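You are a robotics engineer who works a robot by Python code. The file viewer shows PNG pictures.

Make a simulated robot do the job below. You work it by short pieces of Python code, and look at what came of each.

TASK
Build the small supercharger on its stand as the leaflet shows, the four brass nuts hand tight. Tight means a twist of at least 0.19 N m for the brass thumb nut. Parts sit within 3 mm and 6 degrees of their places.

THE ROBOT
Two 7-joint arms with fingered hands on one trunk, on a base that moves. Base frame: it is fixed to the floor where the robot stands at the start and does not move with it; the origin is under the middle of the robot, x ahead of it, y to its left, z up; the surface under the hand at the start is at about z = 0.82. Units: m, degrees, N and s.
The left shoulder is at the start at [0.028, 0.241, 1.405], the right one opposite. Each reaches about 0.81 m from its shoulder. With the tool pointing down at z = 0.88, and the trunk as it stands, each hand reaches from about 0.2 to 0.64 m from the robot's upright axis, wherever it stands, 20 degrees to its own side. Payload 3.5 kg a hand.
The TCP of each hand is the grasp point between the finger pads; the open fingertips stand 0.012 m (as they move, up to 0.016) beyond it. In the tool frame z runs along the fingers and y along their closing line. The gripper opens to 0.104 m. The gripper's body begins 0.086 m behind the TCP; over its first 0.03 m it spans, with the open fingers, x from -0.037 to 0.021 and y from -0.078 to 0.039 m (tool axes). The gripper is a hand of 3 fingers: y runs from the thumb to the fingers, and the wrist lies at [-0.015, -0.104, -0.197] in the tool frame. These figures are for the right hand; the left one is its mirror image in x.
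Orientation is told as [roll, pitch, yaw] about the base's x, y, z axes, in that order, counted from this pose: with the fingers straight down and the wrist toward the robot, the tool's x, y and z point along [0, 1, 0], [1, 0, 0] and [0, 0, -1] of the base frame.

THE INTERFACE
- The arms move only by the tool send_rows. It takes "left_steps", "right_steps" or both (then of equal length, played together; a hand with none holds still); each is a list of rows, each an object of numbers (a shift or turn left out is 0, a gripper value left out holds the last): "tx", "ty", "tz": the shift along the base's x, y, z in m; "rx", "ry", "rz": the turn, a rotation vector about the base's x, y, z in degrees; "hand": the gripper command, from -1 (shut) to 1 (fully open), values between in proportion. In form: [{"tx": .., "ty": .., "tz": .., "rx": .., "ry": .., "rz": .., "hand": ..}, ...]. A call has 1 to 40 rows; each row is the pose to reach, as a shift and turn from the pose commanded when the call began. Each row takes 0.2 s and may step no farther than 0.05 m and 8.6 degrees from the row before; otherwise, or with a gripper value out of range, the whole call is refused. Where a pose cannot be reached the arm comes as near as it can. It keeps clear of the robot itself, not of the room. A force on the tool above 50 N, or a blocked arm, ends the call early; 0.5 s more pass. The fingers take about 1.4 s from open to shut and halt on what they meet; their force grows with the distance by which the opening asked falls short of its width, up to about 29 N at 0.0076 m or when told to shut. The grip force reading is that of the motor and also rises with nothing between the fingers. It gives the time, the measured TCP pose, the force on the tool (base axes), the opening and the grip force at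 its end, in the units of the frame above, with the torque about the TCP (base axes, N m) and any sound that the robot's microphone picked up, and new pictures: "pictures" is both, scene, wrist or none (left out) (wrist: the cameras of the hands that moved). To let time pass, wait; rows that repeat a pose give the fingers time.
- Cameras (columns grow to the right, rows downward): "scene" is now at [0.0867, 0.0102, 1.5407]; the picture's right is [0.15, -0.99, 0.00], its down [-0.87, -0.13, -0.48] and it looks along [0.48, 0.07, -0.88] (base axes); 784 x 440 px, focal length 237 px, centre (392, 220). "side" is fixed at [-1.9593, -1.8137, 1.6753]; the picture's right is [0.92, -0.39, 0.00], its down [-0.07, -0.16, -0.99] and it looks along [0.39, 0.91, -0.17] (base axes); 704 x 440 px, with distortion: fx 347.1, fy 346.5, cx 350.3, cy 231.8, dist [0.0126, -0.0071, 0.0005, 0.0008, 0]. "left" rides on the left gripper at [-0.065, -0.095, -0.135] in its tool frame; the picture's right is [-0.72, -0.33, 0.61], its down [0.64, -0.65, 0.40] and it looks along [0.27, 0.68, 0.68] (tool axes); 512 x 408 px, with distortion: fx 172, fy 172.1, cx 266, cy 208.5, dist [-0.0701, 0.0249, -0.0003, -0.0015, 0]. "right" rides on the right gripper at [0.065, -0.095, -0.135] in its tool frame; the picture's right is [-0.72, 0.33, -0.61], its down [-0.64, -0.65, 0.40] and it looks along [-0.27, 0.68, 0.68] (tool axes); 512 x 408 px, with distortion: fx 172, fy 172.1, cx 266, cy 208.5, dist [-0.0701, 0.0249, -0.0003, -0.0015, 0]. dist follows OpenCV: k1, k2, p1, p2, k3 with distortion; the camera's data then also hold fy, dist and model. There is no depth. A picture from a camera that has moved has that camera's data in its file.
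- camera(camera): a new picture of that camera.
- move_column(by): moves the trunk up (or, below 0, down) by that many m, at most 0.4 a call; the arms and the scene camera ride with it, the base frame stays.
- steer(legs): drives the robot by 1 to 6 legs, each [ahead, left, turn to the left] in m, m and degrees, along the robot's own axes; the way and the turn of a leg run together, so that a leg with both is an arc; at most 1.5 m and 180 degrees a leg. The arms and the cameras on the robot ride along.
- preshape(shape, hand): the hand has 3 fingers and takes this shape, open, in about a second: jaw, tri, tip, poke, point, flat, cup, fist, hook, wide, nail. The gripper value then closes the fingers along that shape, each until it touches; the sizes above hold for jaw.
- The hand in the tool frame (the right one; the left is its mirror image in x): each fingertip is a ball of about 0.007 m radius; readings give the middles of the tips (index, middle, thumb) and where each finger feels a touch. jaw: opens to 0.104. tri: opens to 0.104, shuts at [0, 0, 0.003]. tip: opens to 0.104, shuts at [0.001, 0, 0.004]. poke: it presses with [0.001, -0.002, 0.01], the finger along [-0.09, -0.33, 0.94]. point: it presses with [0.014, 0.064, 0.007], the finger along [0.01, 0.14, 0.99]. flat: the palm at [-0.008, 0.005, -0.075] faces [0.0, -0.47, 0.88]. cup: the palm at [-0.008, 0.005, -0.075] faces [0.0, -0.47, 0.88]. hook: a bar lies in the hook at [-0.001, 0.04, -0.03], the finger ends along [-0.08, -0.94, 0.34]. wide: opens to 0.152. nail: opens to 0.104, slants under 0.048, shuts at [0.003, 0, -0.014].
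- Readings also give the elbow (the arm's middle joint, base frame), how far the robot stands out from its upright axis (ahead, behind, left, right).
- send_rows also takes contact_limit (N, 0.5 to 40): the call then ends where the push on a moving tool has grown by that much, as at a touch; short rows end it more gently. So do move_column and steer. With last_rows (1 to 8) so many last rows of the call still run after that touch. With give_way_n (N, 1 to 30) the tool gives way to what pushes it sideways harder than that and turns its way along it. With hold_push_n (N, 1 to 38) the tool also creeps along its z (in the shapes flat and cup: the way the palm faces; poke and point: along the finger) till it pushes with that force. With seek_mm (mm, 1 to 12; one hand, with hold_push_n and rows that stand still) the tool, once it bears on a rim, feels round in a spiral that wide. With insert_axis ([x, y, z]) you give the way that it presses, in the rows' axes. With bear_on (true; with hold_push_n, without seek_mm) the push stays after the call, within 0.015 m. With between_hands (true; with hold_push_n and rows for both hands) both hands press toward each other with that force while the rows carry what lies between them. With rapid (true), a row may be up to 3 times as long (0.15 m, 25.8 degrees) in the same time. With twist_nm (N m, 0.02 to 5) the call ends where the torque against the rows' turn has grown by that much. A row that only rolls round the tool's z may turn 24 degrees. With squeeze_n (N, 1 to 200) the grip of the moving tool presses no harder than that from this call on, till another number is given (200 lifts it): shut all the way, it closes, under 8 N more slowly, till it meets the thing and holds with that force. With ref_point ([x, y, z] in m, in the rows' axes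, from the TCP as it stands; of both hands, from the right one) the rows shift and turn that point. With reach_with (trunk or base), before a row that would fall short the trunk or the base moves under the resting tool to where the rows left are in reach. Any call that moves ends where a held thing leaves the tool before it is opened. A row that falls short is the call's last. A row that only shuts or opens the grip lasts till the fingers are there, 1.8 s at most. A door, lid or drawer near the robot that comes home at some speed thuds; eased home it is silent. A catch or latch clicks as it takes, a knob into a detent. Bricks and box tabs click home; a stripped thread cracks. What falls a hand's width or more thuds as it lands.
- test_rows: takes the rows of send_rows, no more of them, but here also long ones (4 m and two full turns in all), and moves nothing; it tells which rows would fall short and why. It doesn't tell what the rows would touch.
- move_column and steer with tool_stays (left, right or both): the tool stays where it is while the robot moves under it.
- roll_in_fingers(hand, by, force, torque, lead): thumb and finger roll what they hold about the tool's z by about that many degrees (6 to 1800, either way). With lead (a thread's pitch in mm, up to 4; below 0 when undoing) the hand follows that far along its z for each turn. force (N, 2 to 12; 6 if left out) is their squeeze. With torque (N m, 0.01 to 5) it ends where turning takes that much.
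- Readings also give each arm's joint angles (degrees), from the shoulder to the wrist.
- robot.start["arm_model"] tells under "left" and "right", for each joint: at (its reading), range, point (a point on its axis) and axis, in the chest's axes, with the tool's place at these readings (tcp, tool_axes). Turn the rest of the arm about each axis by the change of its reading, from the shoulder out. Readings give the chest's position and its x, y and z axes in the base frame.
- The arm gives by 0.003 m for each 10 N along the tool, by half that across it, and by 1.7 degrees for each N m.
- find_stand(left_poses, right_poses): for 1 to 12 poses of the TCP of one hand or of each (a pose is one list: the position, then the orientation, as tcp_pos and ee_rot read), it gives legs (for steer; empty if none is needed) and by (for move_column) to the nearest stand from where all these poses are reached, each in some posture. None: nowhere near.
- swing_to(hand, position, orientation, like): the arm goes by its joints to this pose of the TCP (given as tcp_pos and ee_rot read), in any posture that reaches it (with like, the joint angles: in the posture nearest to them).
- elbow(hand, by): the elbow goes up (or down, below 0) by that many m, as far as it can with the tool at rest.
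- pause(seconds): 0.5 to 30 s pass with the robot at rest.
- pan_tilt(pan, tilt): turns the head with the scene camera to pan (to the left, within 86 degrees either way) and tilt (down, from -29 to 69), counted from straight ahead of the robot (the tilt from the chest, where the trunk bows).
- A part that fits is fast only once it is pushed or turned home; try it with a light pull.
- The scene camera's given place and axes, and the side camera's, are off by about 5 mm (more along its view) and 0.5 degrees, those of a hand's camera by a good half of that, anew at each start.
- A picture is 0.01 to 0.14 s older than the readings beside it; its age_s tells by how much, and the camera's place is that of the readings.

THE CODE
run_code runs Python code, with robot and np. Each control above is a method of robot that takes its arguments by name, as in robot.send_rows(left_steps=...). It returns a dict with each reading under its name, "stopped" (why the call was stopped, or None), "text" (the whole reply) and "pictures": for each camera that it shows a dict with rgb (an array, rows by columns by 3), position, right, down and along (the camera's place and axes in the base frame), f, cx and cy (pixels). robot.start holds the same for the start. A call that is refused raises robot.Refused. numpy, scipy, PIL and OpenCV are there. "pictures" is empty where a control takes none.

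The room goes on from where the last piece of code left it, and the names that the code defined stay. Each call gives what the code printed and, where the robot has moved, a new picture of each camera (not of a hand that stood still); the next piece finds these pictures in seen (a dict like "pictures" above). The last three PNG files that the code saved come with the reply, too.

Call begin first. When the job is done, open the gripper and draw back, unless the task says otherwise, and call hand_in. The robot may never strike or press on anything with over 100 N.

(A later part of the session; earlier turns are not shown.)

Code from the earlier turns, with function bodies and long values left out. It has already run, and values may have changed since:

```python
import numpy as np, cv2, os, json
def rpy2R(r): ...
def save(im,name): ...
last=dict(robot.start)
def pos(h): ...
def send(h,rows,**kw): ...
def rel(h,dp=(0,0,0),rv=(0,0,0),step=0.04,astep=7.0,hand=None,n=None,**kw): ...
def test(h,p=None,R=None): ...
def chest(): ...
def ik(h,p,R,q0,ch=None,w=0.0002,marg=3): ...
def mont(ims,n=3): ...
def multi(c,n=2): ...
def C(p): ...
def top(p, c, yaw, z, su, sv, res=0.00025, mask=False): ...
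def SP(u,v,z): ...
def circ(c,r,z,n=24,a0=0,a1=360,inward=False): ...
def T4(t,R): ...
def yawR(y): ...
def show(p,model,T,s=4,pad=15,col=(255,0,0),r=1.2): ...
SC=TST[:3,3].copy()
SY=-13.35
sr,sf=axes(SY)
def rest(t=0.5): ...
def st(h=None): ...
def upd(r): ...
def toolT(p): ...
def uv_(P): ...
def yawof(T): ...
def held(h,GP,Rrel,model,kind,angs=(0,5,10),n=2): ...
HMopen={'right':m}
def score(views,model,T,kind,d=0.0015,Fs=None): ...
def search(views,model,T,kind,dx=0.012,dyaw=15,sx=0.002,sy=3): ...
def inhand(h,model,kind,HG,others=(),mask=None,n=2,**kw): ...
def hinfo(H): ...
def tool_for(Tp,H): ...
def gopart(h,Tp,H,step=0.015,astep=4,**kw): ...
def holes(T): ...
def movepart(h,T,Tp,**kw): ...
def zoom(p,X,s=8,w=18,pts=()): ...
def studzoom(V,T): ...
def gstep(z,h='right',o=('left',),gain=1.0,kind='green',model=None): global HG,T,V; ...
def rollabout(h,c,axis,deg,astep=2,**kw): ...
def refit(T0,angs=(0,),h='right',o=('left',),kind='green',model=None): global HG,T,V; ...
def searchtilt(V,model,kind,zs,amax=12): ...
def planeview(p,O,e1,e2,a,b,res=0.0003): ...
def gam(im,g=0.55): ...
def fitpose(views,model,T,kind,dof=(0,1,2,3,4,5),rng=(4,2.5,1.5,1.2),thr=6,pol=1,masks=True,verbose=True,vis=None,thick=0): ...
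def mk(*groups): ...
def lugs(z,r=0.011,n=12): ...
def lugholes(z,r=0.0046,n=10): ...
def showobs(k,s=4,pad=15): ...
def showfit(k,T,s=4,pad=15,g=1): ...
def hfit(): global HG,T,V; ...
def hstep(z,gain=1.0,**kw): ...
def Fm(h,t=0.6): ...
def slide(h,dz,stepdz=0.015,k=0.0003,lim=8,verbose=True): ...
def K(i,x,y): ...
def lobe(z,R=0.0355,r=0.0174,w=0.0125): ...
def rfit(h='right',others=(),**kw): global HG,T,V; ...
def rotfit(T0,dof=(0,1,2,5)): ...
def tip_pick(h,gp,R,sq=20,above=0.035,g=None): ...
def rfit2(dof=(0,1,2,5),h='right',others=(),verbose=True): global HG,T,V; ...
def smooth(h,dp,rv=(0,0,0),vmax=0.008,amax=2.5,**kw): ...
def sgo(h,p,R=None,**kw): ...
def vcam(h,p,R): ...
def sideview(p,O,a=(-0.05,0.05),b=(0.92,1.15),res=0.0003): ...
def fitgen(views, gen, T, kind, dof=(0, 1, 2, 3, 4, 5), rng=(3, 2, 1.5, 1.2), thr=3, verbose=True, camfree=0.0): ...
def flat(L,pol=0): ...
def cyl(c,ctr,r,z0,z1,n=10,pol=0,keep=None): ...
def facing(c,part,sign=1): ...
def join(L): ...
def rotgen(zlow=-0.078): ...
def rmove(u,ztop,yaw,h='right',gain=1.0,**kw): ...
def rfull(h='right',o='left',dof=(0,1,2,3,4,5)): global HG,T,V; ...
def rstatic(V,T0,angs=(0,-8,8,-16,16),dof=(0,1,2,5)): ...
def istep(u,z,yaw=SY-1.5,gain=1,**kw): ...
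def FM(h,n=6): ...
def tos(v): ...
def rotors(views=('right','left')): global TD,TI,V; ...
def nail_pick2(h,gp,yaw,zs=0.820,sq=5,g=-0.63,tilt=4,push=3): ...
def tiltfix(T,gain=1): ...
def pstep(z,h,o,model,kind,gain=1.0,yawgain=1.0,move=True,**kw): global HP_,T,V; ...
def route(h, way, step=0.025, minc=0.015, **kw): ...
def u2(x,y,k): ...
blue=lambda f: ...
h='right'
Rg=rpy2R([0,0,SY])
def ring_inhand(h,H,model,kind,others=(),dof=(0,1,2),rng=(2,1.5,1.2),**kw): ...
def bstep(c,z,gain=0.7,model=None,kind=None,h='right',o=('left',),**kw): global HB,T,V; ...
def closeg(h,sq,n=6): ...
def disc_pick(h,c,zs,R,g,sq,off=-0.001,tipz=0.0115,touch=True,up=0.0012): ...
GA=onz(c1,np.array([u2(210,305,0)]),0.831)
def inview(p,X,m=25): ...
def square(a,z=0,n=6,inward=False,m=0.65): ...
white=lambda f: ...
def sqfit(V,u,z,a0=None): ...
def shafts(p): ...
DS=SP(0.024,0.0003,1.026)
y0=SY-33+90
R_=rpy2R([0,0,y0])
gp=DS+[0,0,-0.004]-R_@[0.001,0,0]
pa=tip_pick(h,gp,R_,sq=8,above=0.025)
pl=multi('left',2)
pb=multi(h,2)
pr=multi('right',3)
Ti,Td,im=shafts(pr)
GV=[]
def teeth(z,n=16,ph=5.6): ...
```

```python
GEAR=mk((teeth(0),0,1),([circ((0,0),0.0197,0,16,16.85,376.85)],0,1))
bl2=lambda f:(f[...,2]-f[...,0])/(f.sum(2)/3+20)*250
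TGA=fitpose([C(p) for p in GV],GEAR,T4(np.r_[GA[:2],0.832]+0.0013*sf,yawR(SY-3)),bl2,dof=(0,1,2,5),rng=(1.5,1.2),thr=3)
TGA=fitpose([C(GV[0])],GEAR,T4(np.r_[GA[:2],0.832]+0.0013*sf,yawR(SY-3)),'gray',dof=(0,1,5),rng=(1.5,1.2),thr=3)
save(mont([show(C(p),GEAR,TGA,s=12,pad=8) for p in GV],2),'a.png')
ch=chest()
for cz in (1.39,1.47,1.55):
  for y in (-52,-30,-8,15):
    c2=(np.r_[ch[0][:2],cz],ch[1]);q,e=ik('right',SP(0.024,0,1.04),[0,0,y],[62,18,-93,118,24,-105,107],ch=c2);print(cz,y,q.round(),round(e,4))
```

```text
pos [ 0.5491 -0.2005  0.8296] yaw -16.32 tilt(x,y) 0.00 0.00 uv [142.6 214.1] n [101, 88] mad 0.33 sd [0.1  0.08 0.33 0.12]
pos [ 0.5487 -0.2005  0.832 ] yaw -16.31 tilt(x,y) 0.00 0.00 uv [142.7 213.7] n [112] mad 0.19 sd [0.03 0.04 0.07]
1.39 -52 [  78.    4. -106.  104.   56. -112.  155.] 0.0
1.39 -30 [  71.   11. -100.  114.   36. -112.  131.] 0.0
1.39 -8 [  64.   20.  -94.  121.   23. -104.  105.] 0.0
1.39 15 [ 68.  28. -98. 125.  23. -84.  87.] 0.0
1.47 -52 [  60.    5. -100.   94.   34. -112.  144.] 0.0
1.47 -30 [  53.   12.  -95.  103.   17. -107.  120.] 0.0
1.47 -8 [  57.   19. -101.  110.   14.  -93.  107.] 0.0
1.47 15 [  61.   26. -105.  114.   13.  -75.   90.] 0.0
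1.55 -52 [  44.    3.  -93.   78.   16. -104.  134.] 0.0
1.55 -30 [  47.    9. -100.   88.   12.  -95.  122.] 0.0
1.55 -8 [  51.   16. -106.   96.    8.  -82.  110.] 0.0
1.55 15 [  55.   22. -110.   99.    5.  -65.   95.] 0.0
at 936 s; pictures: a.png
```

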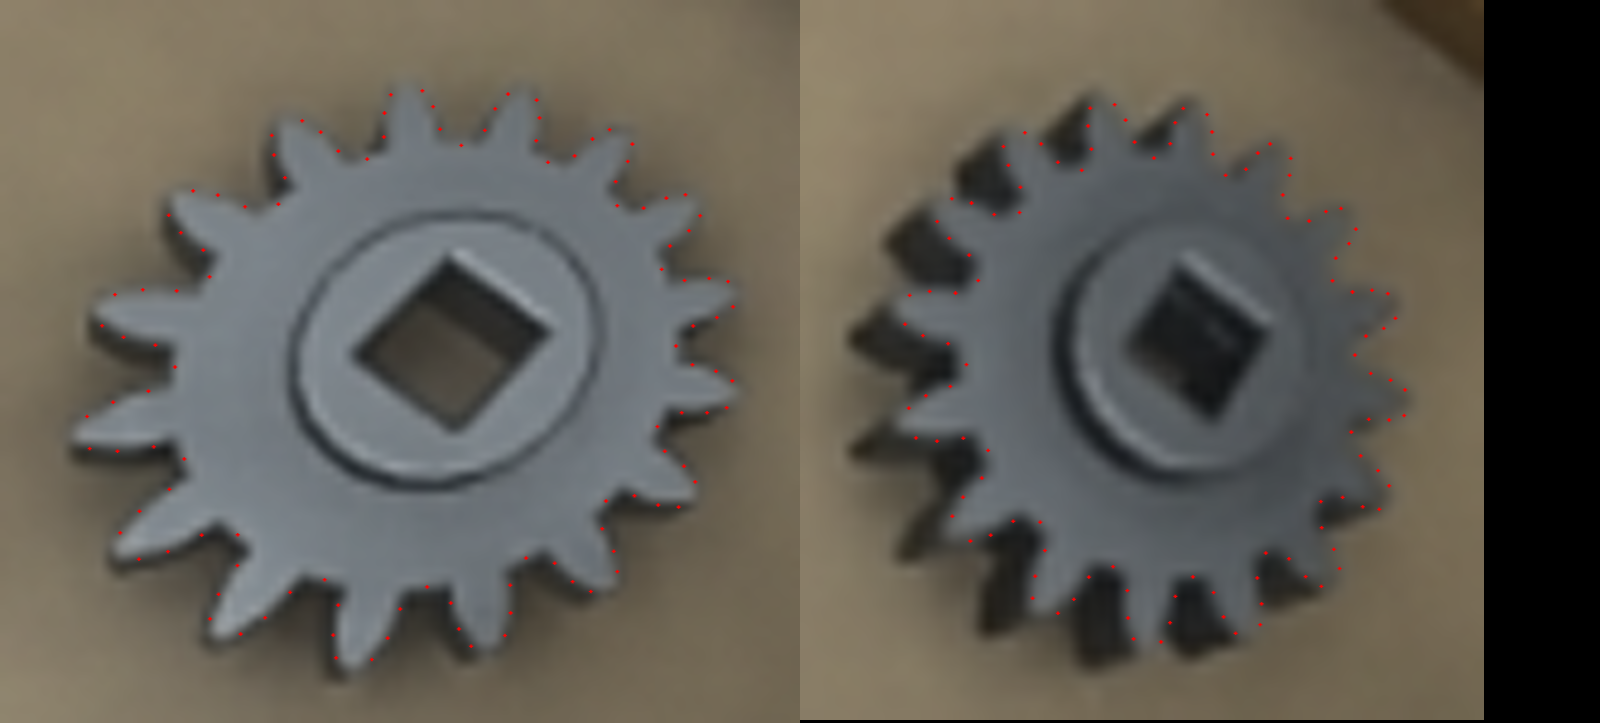

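```python
TGA=T4([0.5488,-0.2005,0.832],yawR(-16.3))
Rq=rpy2R([0,0,-16.3-5.6])
p0=disc_pick(h,TGA[:3,3],0.819,Rq,0.35,10,off=-0.0005)
if p0 is not None:
    rel(h,[0,0,0.015],step=0.005);st(h);print(FM(h,2))
    H0=np.linalg.inv(toolT(p0))@TGA
    HB,T,V=ring_inhand(h,H0,GEAR,bl2,dof=(0,1,2,3,4,5),rng=(2,1.5,1.2),thr=3);print(hinfo(H0),hinfo(HB))
    save(mont([zoom(C(p0),TGA[:3,3],8,50),show(V[0],GEAR,T,s=10,pad=20)],2),'a.png')
```

```text
settle [ 0.0003 -0.0012  0.0002]
right [0.5468, -0.2, 0.8317] [0.0, -0.2, -22.0] F [0.1, 0.5, 0.0] Fm [0.01, -0.1, 0.27] M [0.03, 0.03, -0.01] w 0.0441 g 10.3 touch [[0.0057, 0.0256, 0.0046], [-0.0107, 0.0234, 0.0045], [0.0009, -0.0273, 0.0036]] q [55, 28, -85, 75, 20, -64, 90] stop None
[[0.0063, 0.0312, 0.0039], [-0.0115, 0.027, 0.0042], [-0.0003, -0.0305, 0.003]]
right [0.5481, -0.1994, 0.8473] [0.0, -0.2, -22.0] F [0.3, -0.1, -1.8] Fm None M [0.0, 0.02, 0.02] w 0.0437 g 10.2 touch [[0.0044, 0.0261, 0.0041], [-0.0118, 0.0224, 0.0045], [0.0008, -0.0262, 0.002]] q [56, 29, -84, 78, 20, -66, 89] stop None
(array([ 0.12 , -0.08 , -1.585]), array([ 0.005, -0.03 ,  0.015]))
pos [ 0.5481 -0.198   0.848 ] yaw -16.76 tilt(x,y) 2.91 2.32 uv [140.4 212.5] n [77] mad 0.49 sd [1.51 2.28 3.11 1.16 1.14 0.65]
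inhand t [ 0.3  0.9 -0.6] rot [ 0.34  0.05 -5.71] inhand t [ 1.2 -1.  -1. ] rot [ 2.39 -3.1  -5.32]
at 949 s; pictures: scene, right, side, a.png
```

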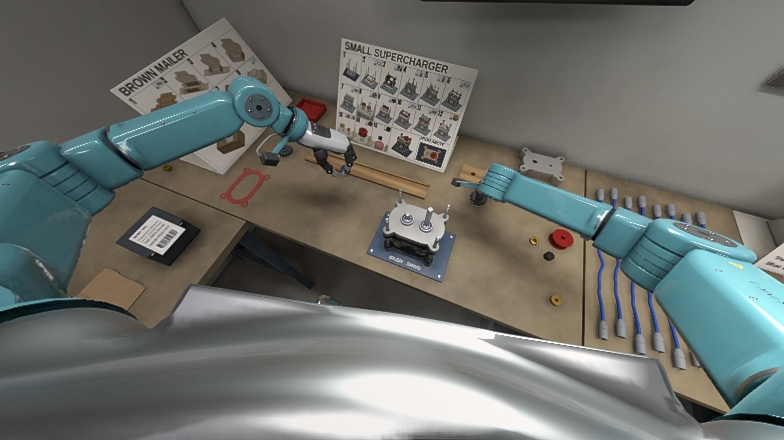

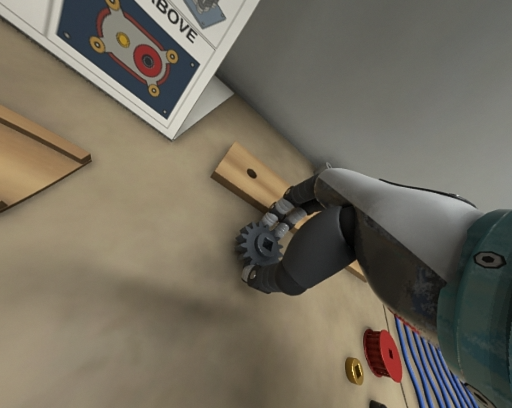

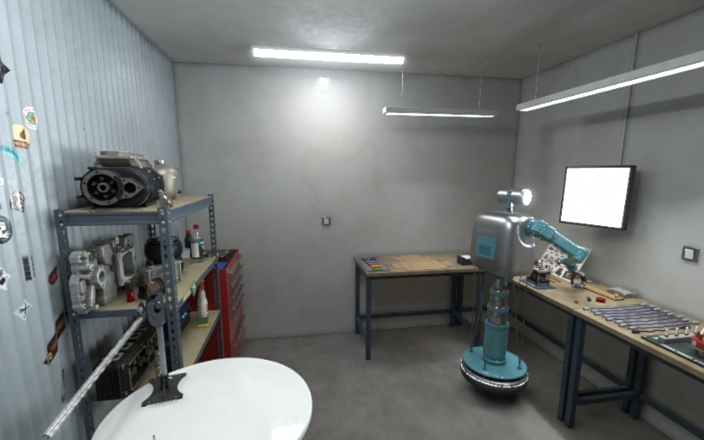

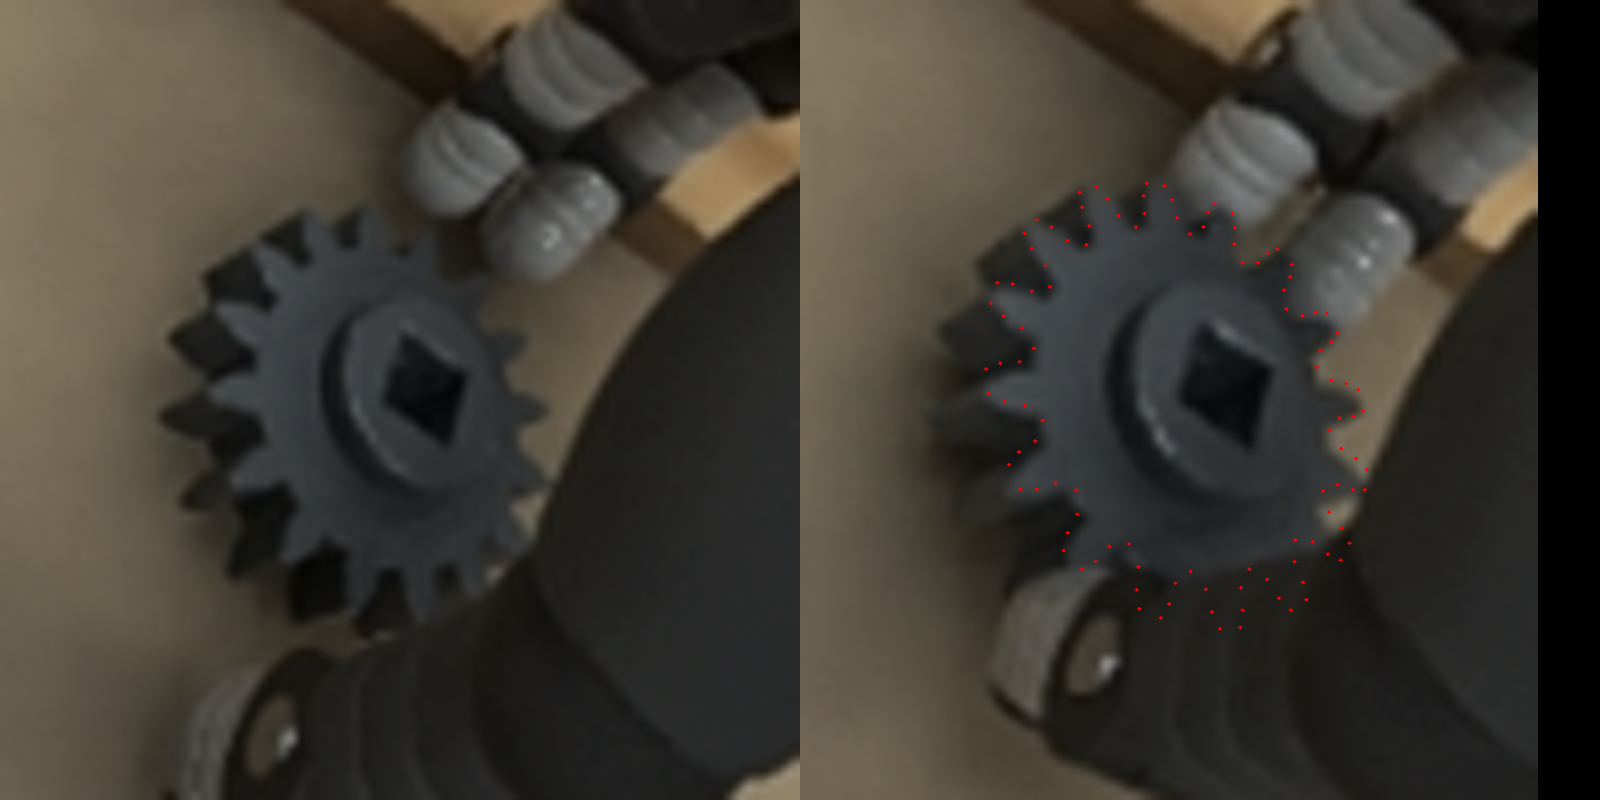

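```python
GEAR2=mk((teeth(0),0,0),([circ((0,0),0.0197,0,16,16.85,376.85)],0,0),(square(0.0057,0.006,5,inward=True),0,1),([circ((0,0),0.0119,0.006,24)],0,0))
HB=H0.copy();HB[:3,3]=[0.0005,-0.0002,-0.0005]
sgo(h,SP(0.16,0.18,0.99),Rq,vmax=0.02)
upd(robot.move_column(by=0.2,tool_stays='both'));st()
DS=SP(0.024,0.0003,1.026)
Tp=T4(np.r_[DS[:2],1.055],yawR(SY-30));p_,R_=tool_for(Tp,HB)
print(test(h,p_,R_)[:200])
if route(h,[(SP(0.12,0.1,1.056),Rq),(p_,R_)],step=0.02,astep=4):
    HB,T,V=ring_inhand(h,HB,GEAR2,'gray',others=('left',),dof=(0,1,2,3,4,5),rng=(2,1.5,1.2),thr=3);print(hinfo(HB))
    save(mont([show(v,GEAR2,T,s=10,pad=15) for v in V],2),'a.png');st(h)
```

```text
left [0.4582, 0.1882, 0.9989] [-0.1, 0.2, -65.1] F [0.4, 0.4, -0.7] Fm None M [-0.01, 0.0, 0.0] w 0.0079 g 0.0 touch None q [43, 36, -71, 67, 91, -39, -55] stop None
right [0.511, -0.2113, 0.9902] [0.2, 0.3, -22.1] F [0.7, -0.6, -1.8] Fm None M [-0.04, -0.04, -0.02] w 0.0439 g 9.9 touch [[0.0047, 0.0264, 0.0047], [-0.0094, 0.0239, 0.0033], [0.0013, -0.0271, 0.0032]] q [50, 28, -88, 71, 18, -58, 94] stop None
every row is in reach
right fingertips at the last pose, as now bent (base frame): [[0.392, -0.056, 1.051], [0.378, -0.063, 1.052], [0.35, -0.013, 1.052]]
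worst (0.037, 'drive', 1, array([ 0.387, -0.065,  1.055]))
pos [ 0.3698 -0.0335  1.054 ] yaw -43.32 tilt(x,y) 1.98 0.63 uv [21.5  1.1] n [127, 103] mad 0.45 sd [0.13 0.21 0.15 0.48 0.46 0.38]
inhand t [ 0.6 -0.7  0.9] rot [ 1.25 -1.59 -5.79]
right [0.3691, -0.0338, 1.0551] [-0.3, -0.4, -49.1] F [-0.1, -1.3, -2.1] Fm None M [0.04, -0.01, -0.01] w 0.0437 g 10.4 touch [[0.0042, 0.0265, 0.0038], [-0.0099, 0.0233, 0.0038], [-0.0002, -0.0264, 0.0029]] q [42, 4, -85, 86, 12, -111, 125] stop None
at 958 s; pictures: scene, right, side, a.png
```

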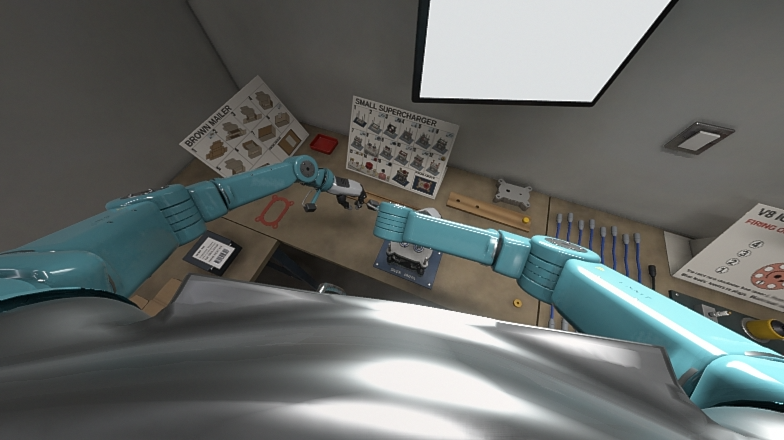

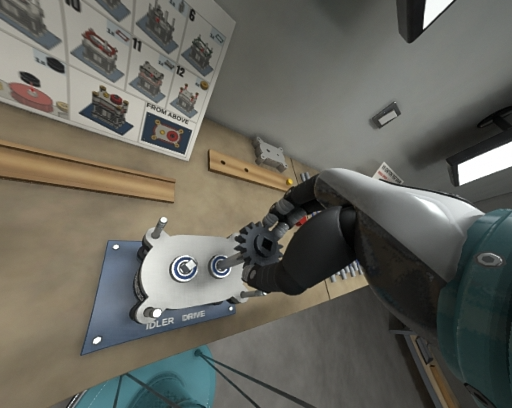

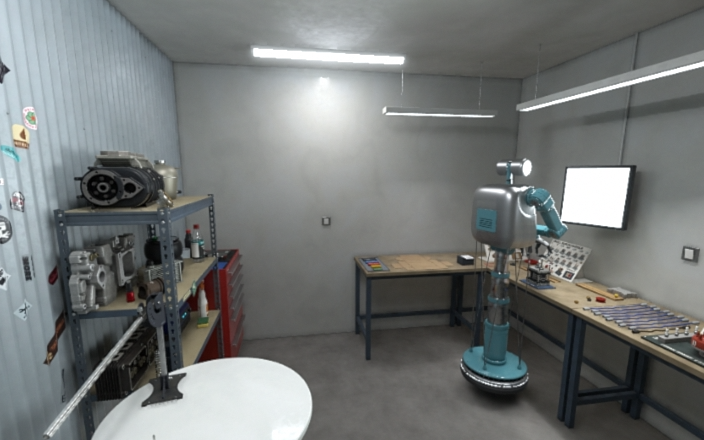

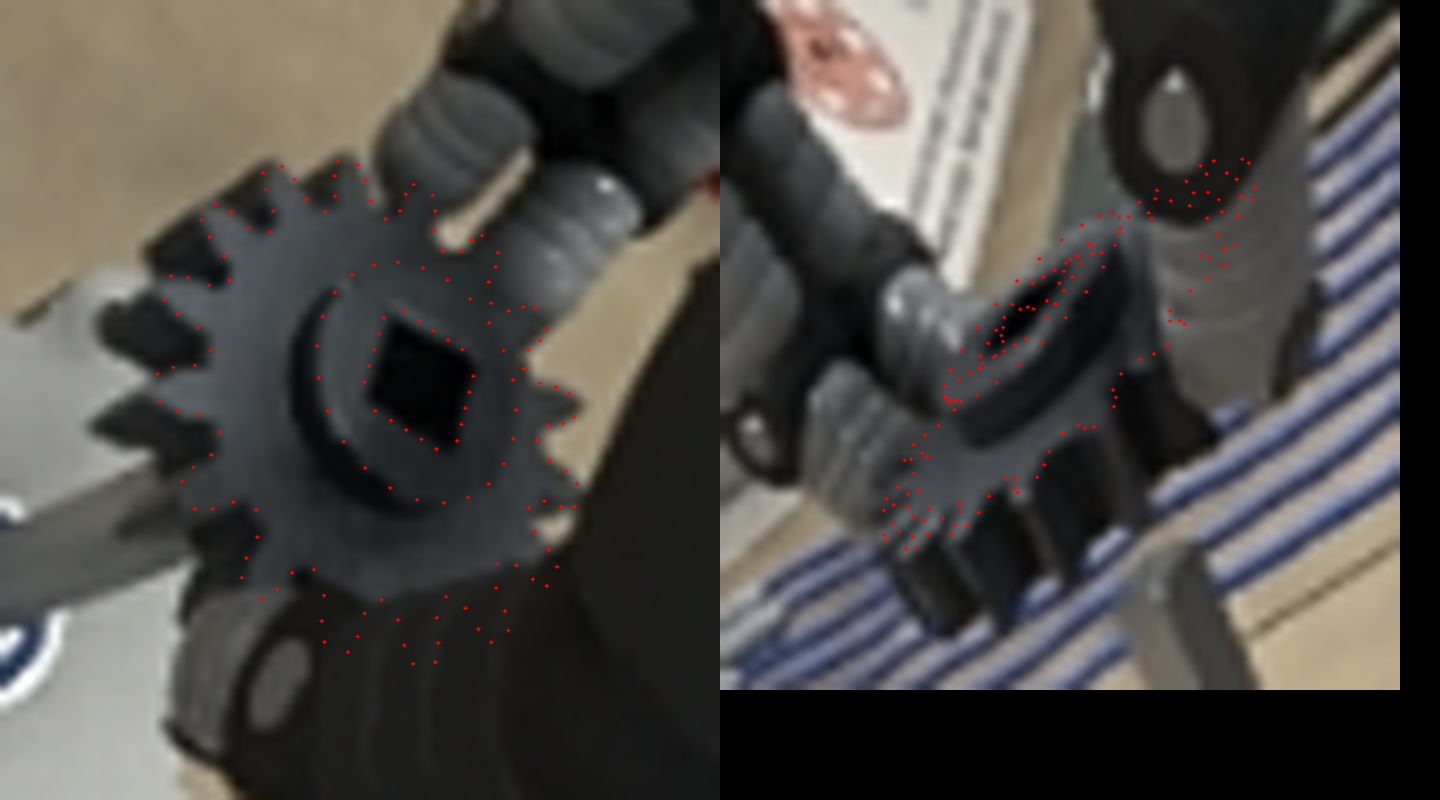

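```python
HB[:3,:3]=H0[:3,:3]
def gearstep(c,z,gain=0.7,h='right',o=('left',),dyaw=0,**kw):
    global HB,T,V
    d=np.r_[gain*(c[:2]-T[:2,3]),z-T[2,3]];rel(h,d,[0,0,dyaw],step=0.003,astep=3,ref_point=[float(a) for a in T[:3,3]-pos(h)],**kw)
    if last['stopped']: return False
    HB,T,V=ring_inhand(h,HB,GEAR2,'gray',others=o,verbose=False,dof=(0,1,2,5),thr=3);print('off',((uv_(T[:3,3])-uv_(c))[:2]*1000).round(1),'z',T[2,3].round(4),'ang',round(yawof(T)-SY,1),hinfo(HB),last[h+'_wrist_force'],last[h+'_moment'])
    return True
gearstep(DS,1.044,0.9,dyaw=-1.5);gearstep(DS,1.042,0.6)
if np.linalg.norm((T[:3,3]-DS)[:2])>0.0007: gearstep(DS,1.041,0.6)
if gearstep(DS,1.032,0.5,contact_limit=3): gearstep(DS,1.022,0.5,contact_limit=3)
save(mont([show(v,GEAR2,T,s=10,pad=15) for v in V],2),'a.png');st(h)
```

```text
off [2.7 0.6] z 1.0432 ang -30.7 inhand t [ 0.4 -0.6  1.2] rot [ 0.33  0.05 -6.7 ] [0.2, 0.7, -1.1] [-0.03, -0.01, 0.03]
off [0.1 1.1] z 1.0416 ang -30.5 inhand t [-0. -0.  2.] rot [ 0.33  0.05 -6.88] [-0.4, 0.0, -1.8] [0.01, 0.05, 0.02]
off [-1.7 -1.5] z 1.0411 ang -30.8 inhand t [ 0.9 -1.3  0.3] rot [ 0.33  0.05 -6.64] [-0.1, -0.5, -1.1] [-0.01, 0.0, 0.0]
off [-1.1 -0.9] z 1.0324 ang -31.2 inhand t [ 0.4 -1.3  0.5] rot [ 0.34  0.05 -6.26] [0.7, 0.6, -1.0] [-0.01, -0.02, -0.01]
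off [-0.   0.1] z 1.0215 ang -31.6 inhand t [-0.4 -0.3  2. ] rot [ 0.34  0.05 -5.8 ] [1.0, -0.2, -0.9] [0.0, -0.01, -0.03]
right [0.3683, -0.0358, 1.0234] [-0.3, -0.3, -50.8] F [1.0, -0.2, -0.9] Fm None M [0.0, -0.01, -0.03] w 0.0422 g 10.4 touch [[0.0058, 0.0252, 0.0038], [-0.0122, 0.023, 0.0048], [0.0001, -0.0264, 0.0029]] q [39, 3, -85, 79, 10, -106, 126] stop None
at 963 s; pictures: scene, right, side, a.png
```

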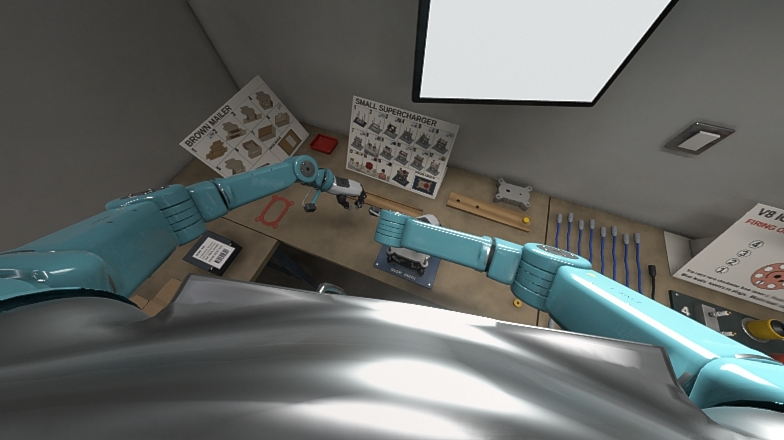

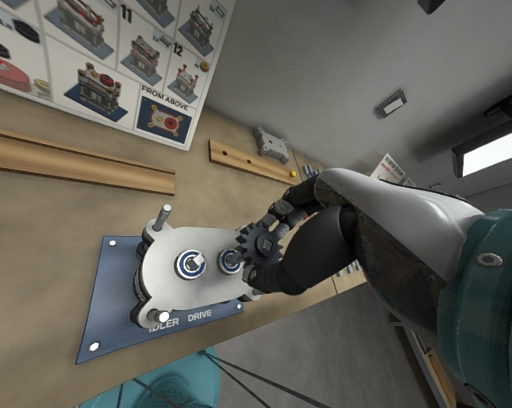

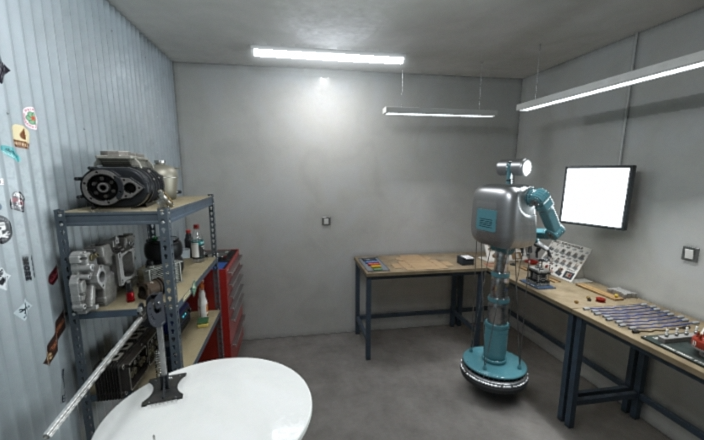

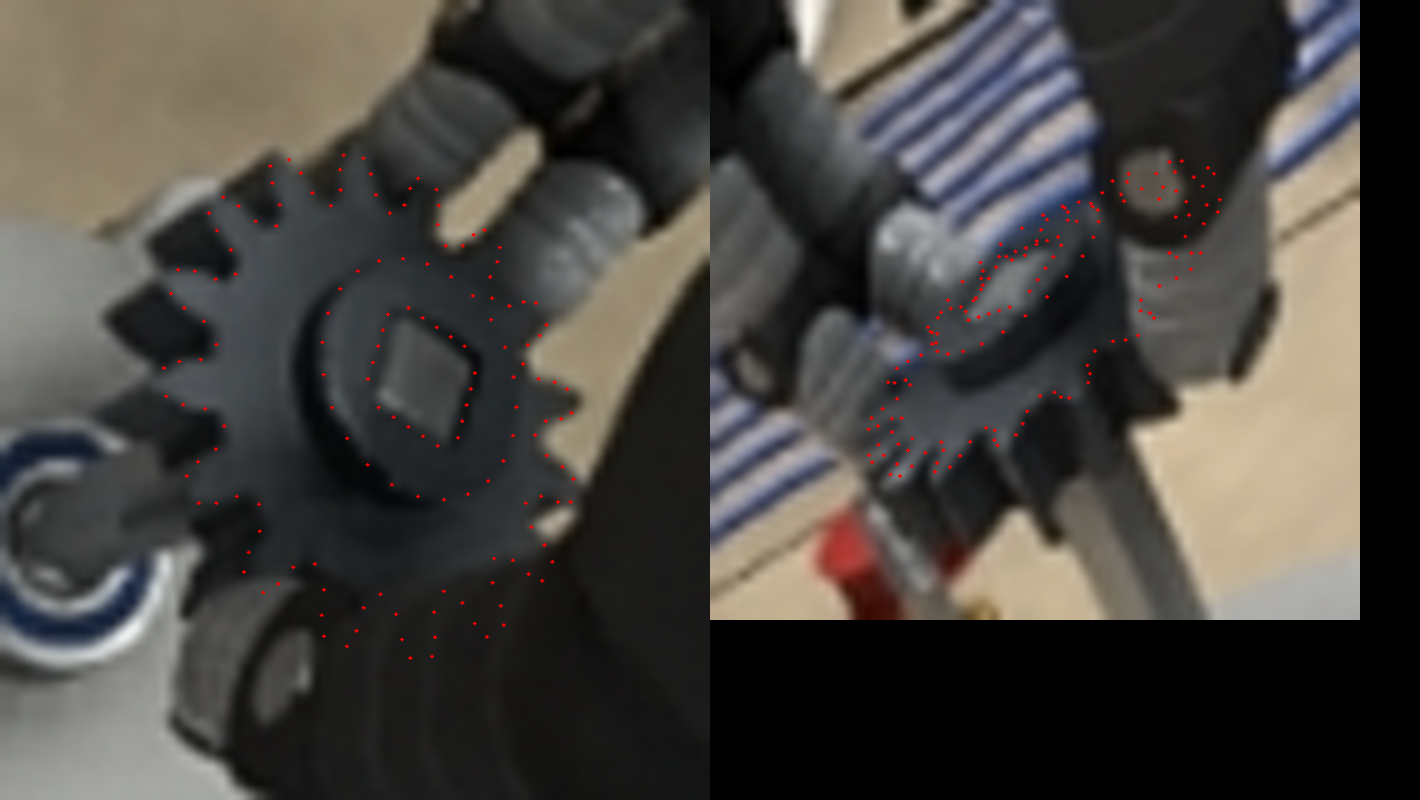

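```python
def sqviews(V,w=0.011):
    return [gam(top(V[0],SP(u,0.0003,0),SY,z,w,w,0.00007),0.7) for u,z in((-0.024,0.975),(0.024,1.026))]
ims=[]
gearstep(DS,1.018,0.4,contact_limit=3)
for i in range(3):
    if not gearstep(DS,1.018,0.4,dyaw=11,twist_nm=0.25): break
    ims+=sqviews(V)
save(mont(ims,2),'a.png');st(h)
```

```text
off [ 0.7 -0.2] z 1.0182 ang -31.6 inhand t [-0.2 -0.6  1.4] rot [ 0.34  0.05 -5.83] [0.7, -0.2, -0.8] [0.04, -0.02, -0.06]
off [ 0.3 -0.3] z 1.0178 ang -22.4 inhand t [ 0.4 -0.6  1.3] rot [ 0.36  0.04 -4.05] [0.3, 0.8, -0.6] [-0.01, -0.04, -0.07]
off [0.2 0.2] z 1.0175 ang -10.6 inhand t [-0.  -0.4  0.9] rot [ 0.35  0.05 -4.91] [0.3, -0.3, -1.0] [-0.04, 0.01, -0.01]
off [0.5 1. ] z 1.0172 ang 0.4 inhand t [-0.3 -0.7  2.4] rot [ 0.36  0.05 -4.53] [0.1, 0.5, -0.2] [0.03, 0.01, -0.01]
right [0.37, -0.0359, 1.0196] [-0.5, -0.5, -17.5] F [0.1, 0.5, -0.2] Fm None M [0.03, 0.01, -0.01] w 0.0386 g 10.3 touch [[0.0052, 0.0251, 0.0034], [-0.0121, 0.0209, 0.011], [-0.0008, -0.0259, 0.0058]] q [44, 14, -96, 93, 7, -89, 108] stop None
at 967 s; pictures: scene, right, side, a.png
```

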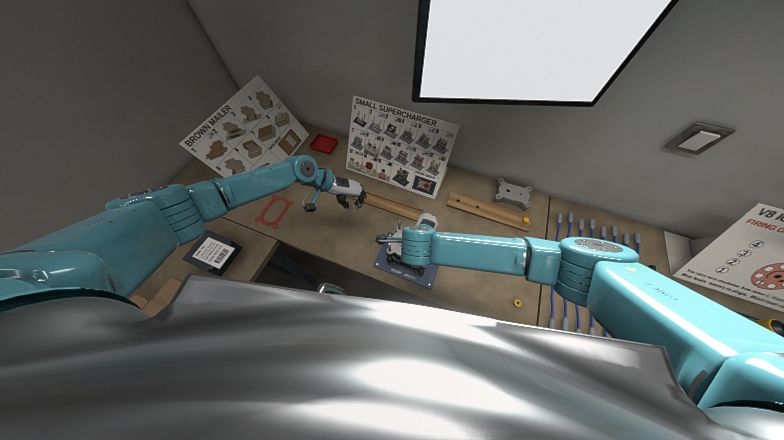

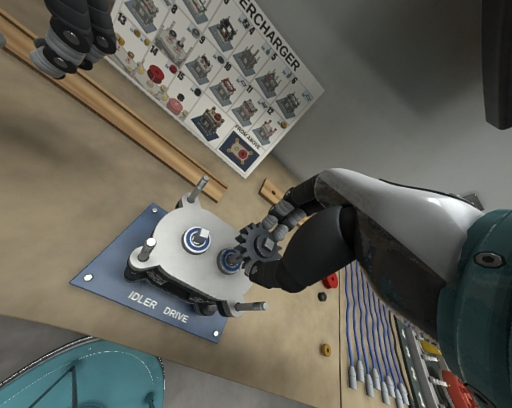

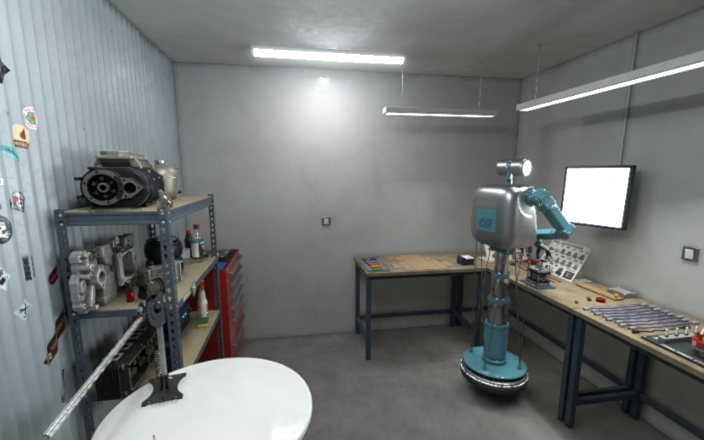

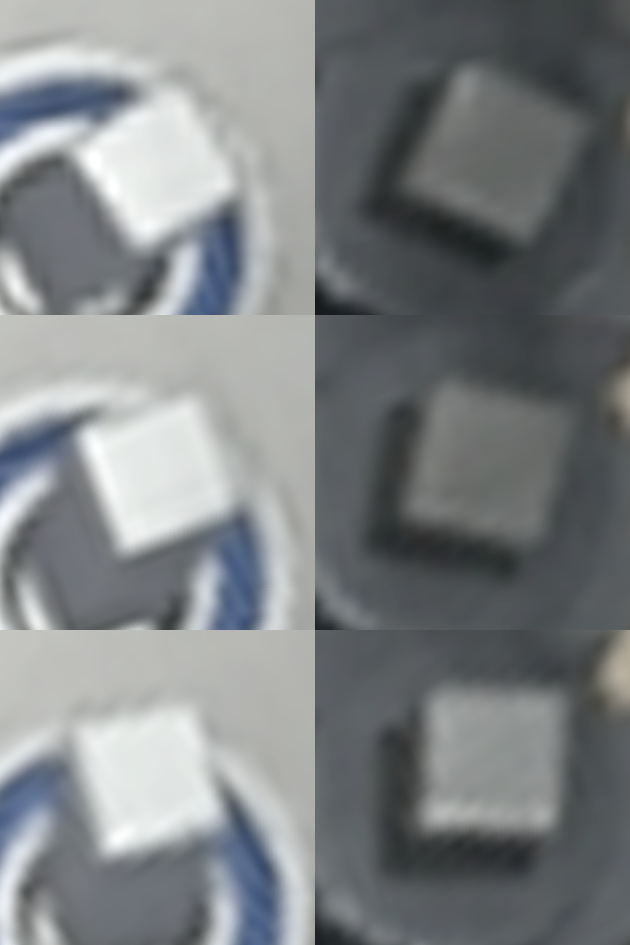

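```python
gearstep(DS,1.016,0.5,dyaw=2.0)
for z in (1.005,0.993,0.981,0.970):
    if not gearstep(DS,z,0.5,contact_limit=4): break
if not last['stopped']: rel(h,[0,0,-0.004],step=0.002,contact_limit=3)
st(h)
send(h,[{'hand':0.25}]);rest(0.5);st(h)
pr=multi('right',2);pl=multi('left',2);pr['mask']=np.zeros((408,512),np.uint8)
T=fitpose([C(pr),C(pl)],GEAR2,T4(np.r_[DS[:2],0.9662],yawR(SY+2)),'gray',rng=(2,1.5,1.2),thr=3)
save(mont([show(C(p),GEAR2,T,s=10,pad=25) for p in (pr,pl)],2),'a.png')
```

```text
off [ 1.4 -0.4] z 1.0163 ang 2.3 inhand t [-0.7 -1.9  1. ] rot [ 0.35  0.05 -4.83] [-0.4, 0.3, -2.5] [-0.02, 0.0, -0.01]
off [0.7 0.2] z 1.0058 ang 2.1 inhand t [-1.4 -0.3  1.9] rot [ 0.35  0.05 -4.71] [-0.6, 0.6, -1.4] [0.02, 0.01, 0.0]
off [0.8 1.3] z 0.9921 ang 2.3 inhand t [-0.6  0.3  1.7] rot [ 0.35  0.05 -4.88] [-0.2, -0.1, -1.5] [-0.01, 0.04, -0.04]
off [0.1 0.6] z 0.9804 ang 3.6 inhand t [-1.1  0.8  2.1] rot [ 0.35  0.05 -6.11] [-0.9, -0.5, -0.9] [0.01, 0.01, -0.03]
>> stopped in row 3 (right hand): the held thing left the tool; the commanded pose is now the measured one
STOPPED: stopped in row 3 (right hand): the held thing left the tool; the commanded pose is now the measured one
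right [0.3687, -0.034, 0.9798] [-0.3, -0.5, -15.9] F [0.3, 0.2, 1.9] Fm None M [-0.02, 0.04, 0.0] w 0.0213 g 5.7 touch [None, [-0.0072, 0.0116, 0.0073], [0.0008, -0.0108, 0.0073]] q [42, 12, -98, 85, 5, -82, 109] stop stopped in row 3 (right hand): the held thing left the tool; the commanded pose is now the measured one
right [0.3682, -0.0341, 0.9794] [-0.3, -0.5, -15.9] F [0.2, -0.5, 0.5] Fm [0.29, -0.04, 0.28] M [0.01, 0.0, 0.02] w 0.0657 g 0.0 touch None q [42, 12, -98, 84, 5, -82, 109] stop None
pos [ 0.3693 -0.0382  0.9651] yaw -16.51 tilt(x,y) 0.41 -0.53 uv [26.2  1.7] n [135, 124] mad 0.31 sd [0.09 0.15 0.16 0.37 0.38 0.22]
at 974 s; pictures: scene, right, side, a.png
```

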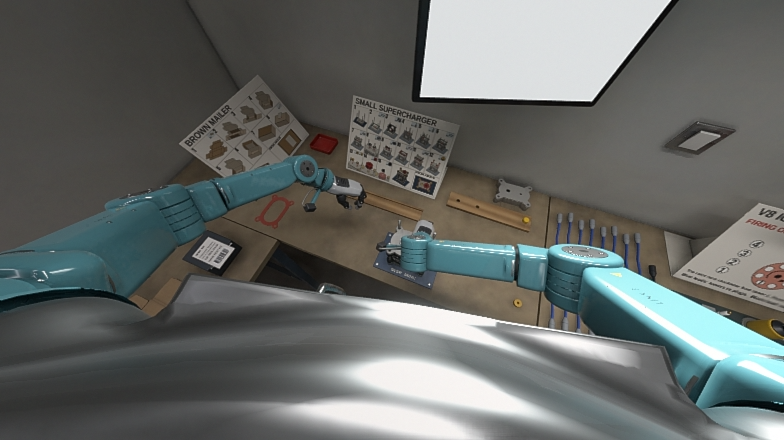

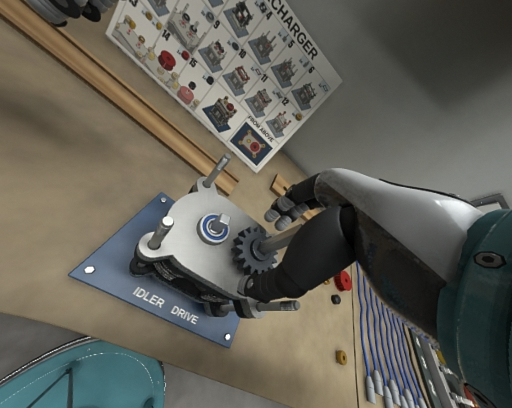

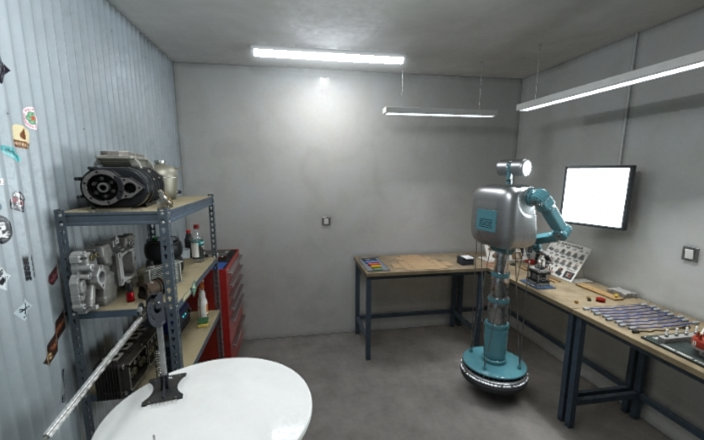

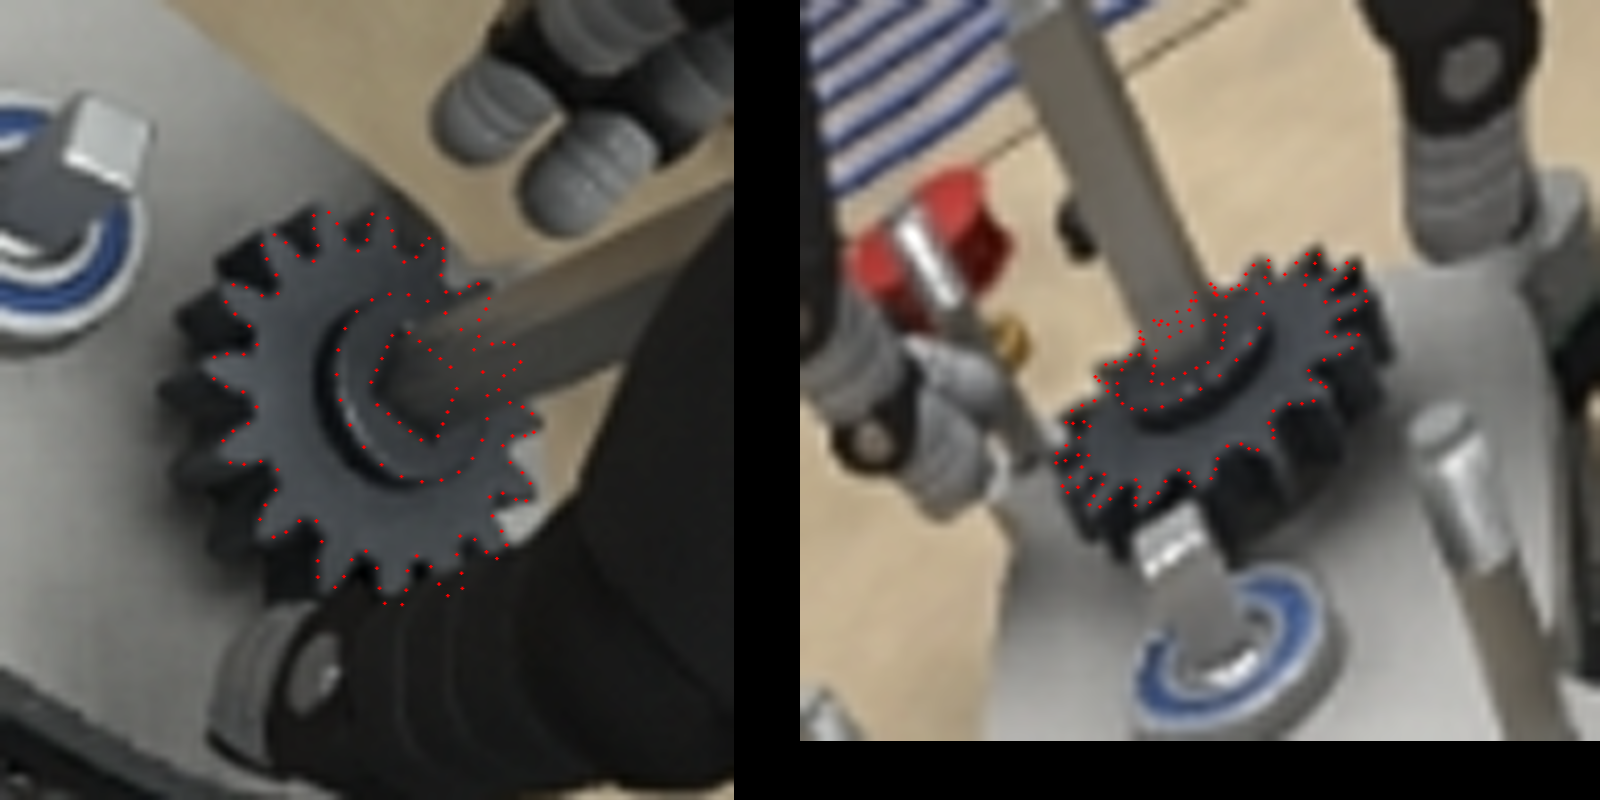

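```python
rel(h,[0,0,0.075],step=0.012,contact_limit=5)
route(h,[(SP(0.09,0.05,1.06),[0,10,-10])],minc=0.0)
pr=multi('right',3);pl=multi('left',3);Ti,Td,im=shafts(pr)
TGD=fitpose([C(pr),C(pl)],GEAR2,T4(np.r_[DS[:2],0.9662],yawR(SY-3)),'gray',rng=(2,1.5,1.2),thr=3);print('gear',yawof(TGD)-SY)
save(mont([im,top(C(pr),SC,SY,0.966,0.06,0.035,0.00015)],1),'a.png')
send(h,[{'hand':-0.85}])
route(h,[(SP(0.15,0.10,1.03),[0,0,30]),(SP(0.15,0.10,1.0),[0,0,65])],minc=0.0)
upd(robot.move_column(by=-0.28,tool_stays='both'));st();print(last['chest position'],last['right_elbow'],last['left_elbow'])
ps=multi('scene',2);save(cv2.resize(ps['rgb'][40:260,60:400],None,fx=5,fy=5,interpolation=cv2.INTER_CUBIC),'b.png')
```

```text
worst (0.048, 'drive', 1, array([ 0.384, -0.072,  1.058]))
goto err [-0.0034  0.0009 -0.0002] [-0.  -0.1  0.2]
idler 13.6 [-24.7   0.1] drive -0.0 [24.3  0.4]
pos [ 0.3691 -0.0358  0.9665] yaw -16.40 tilt(x,y) 0.05 -0.22 uv [23.9  1. ] n [140, 128] mad 0.38 sd [0.09 0.11 0.15 0.59 0.52 0.22]
gear -3.052352783226789
worst (0.076, 'studs', 1, array([ 0.413, -0.129,  1.053]))
>> right hand out of reach, approached as far as the arm can: row 1
left [0.4591, 0.1898, 1.0014] [0.0, 0.2, -65.1] F [-0.4, -0.6, 0.2] Fm None M [0.02, -0.01, 0.0] w 0.0079 g 0.0 touch None q [49, 44, -72, 83, 86, -43, -40] stop None
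right [0.4351, -0.1791, 0.9987] [0.1, -0.2, 64.6] F [-0.6, 0.3, 0.5] Fm None M [0.01, 0.02, 0.0] w 0.0062 g 0.1 touch None q [93, 33, -147, 90, 20, 7, 64] stop None
[0.0055, 0.0004, 1.4366] [0.286, -0.3937, 1.4244] [0.2052, 0.4312, 1.2851]
at 986 s; pictures: scene, right, side, a.png, b.png
```

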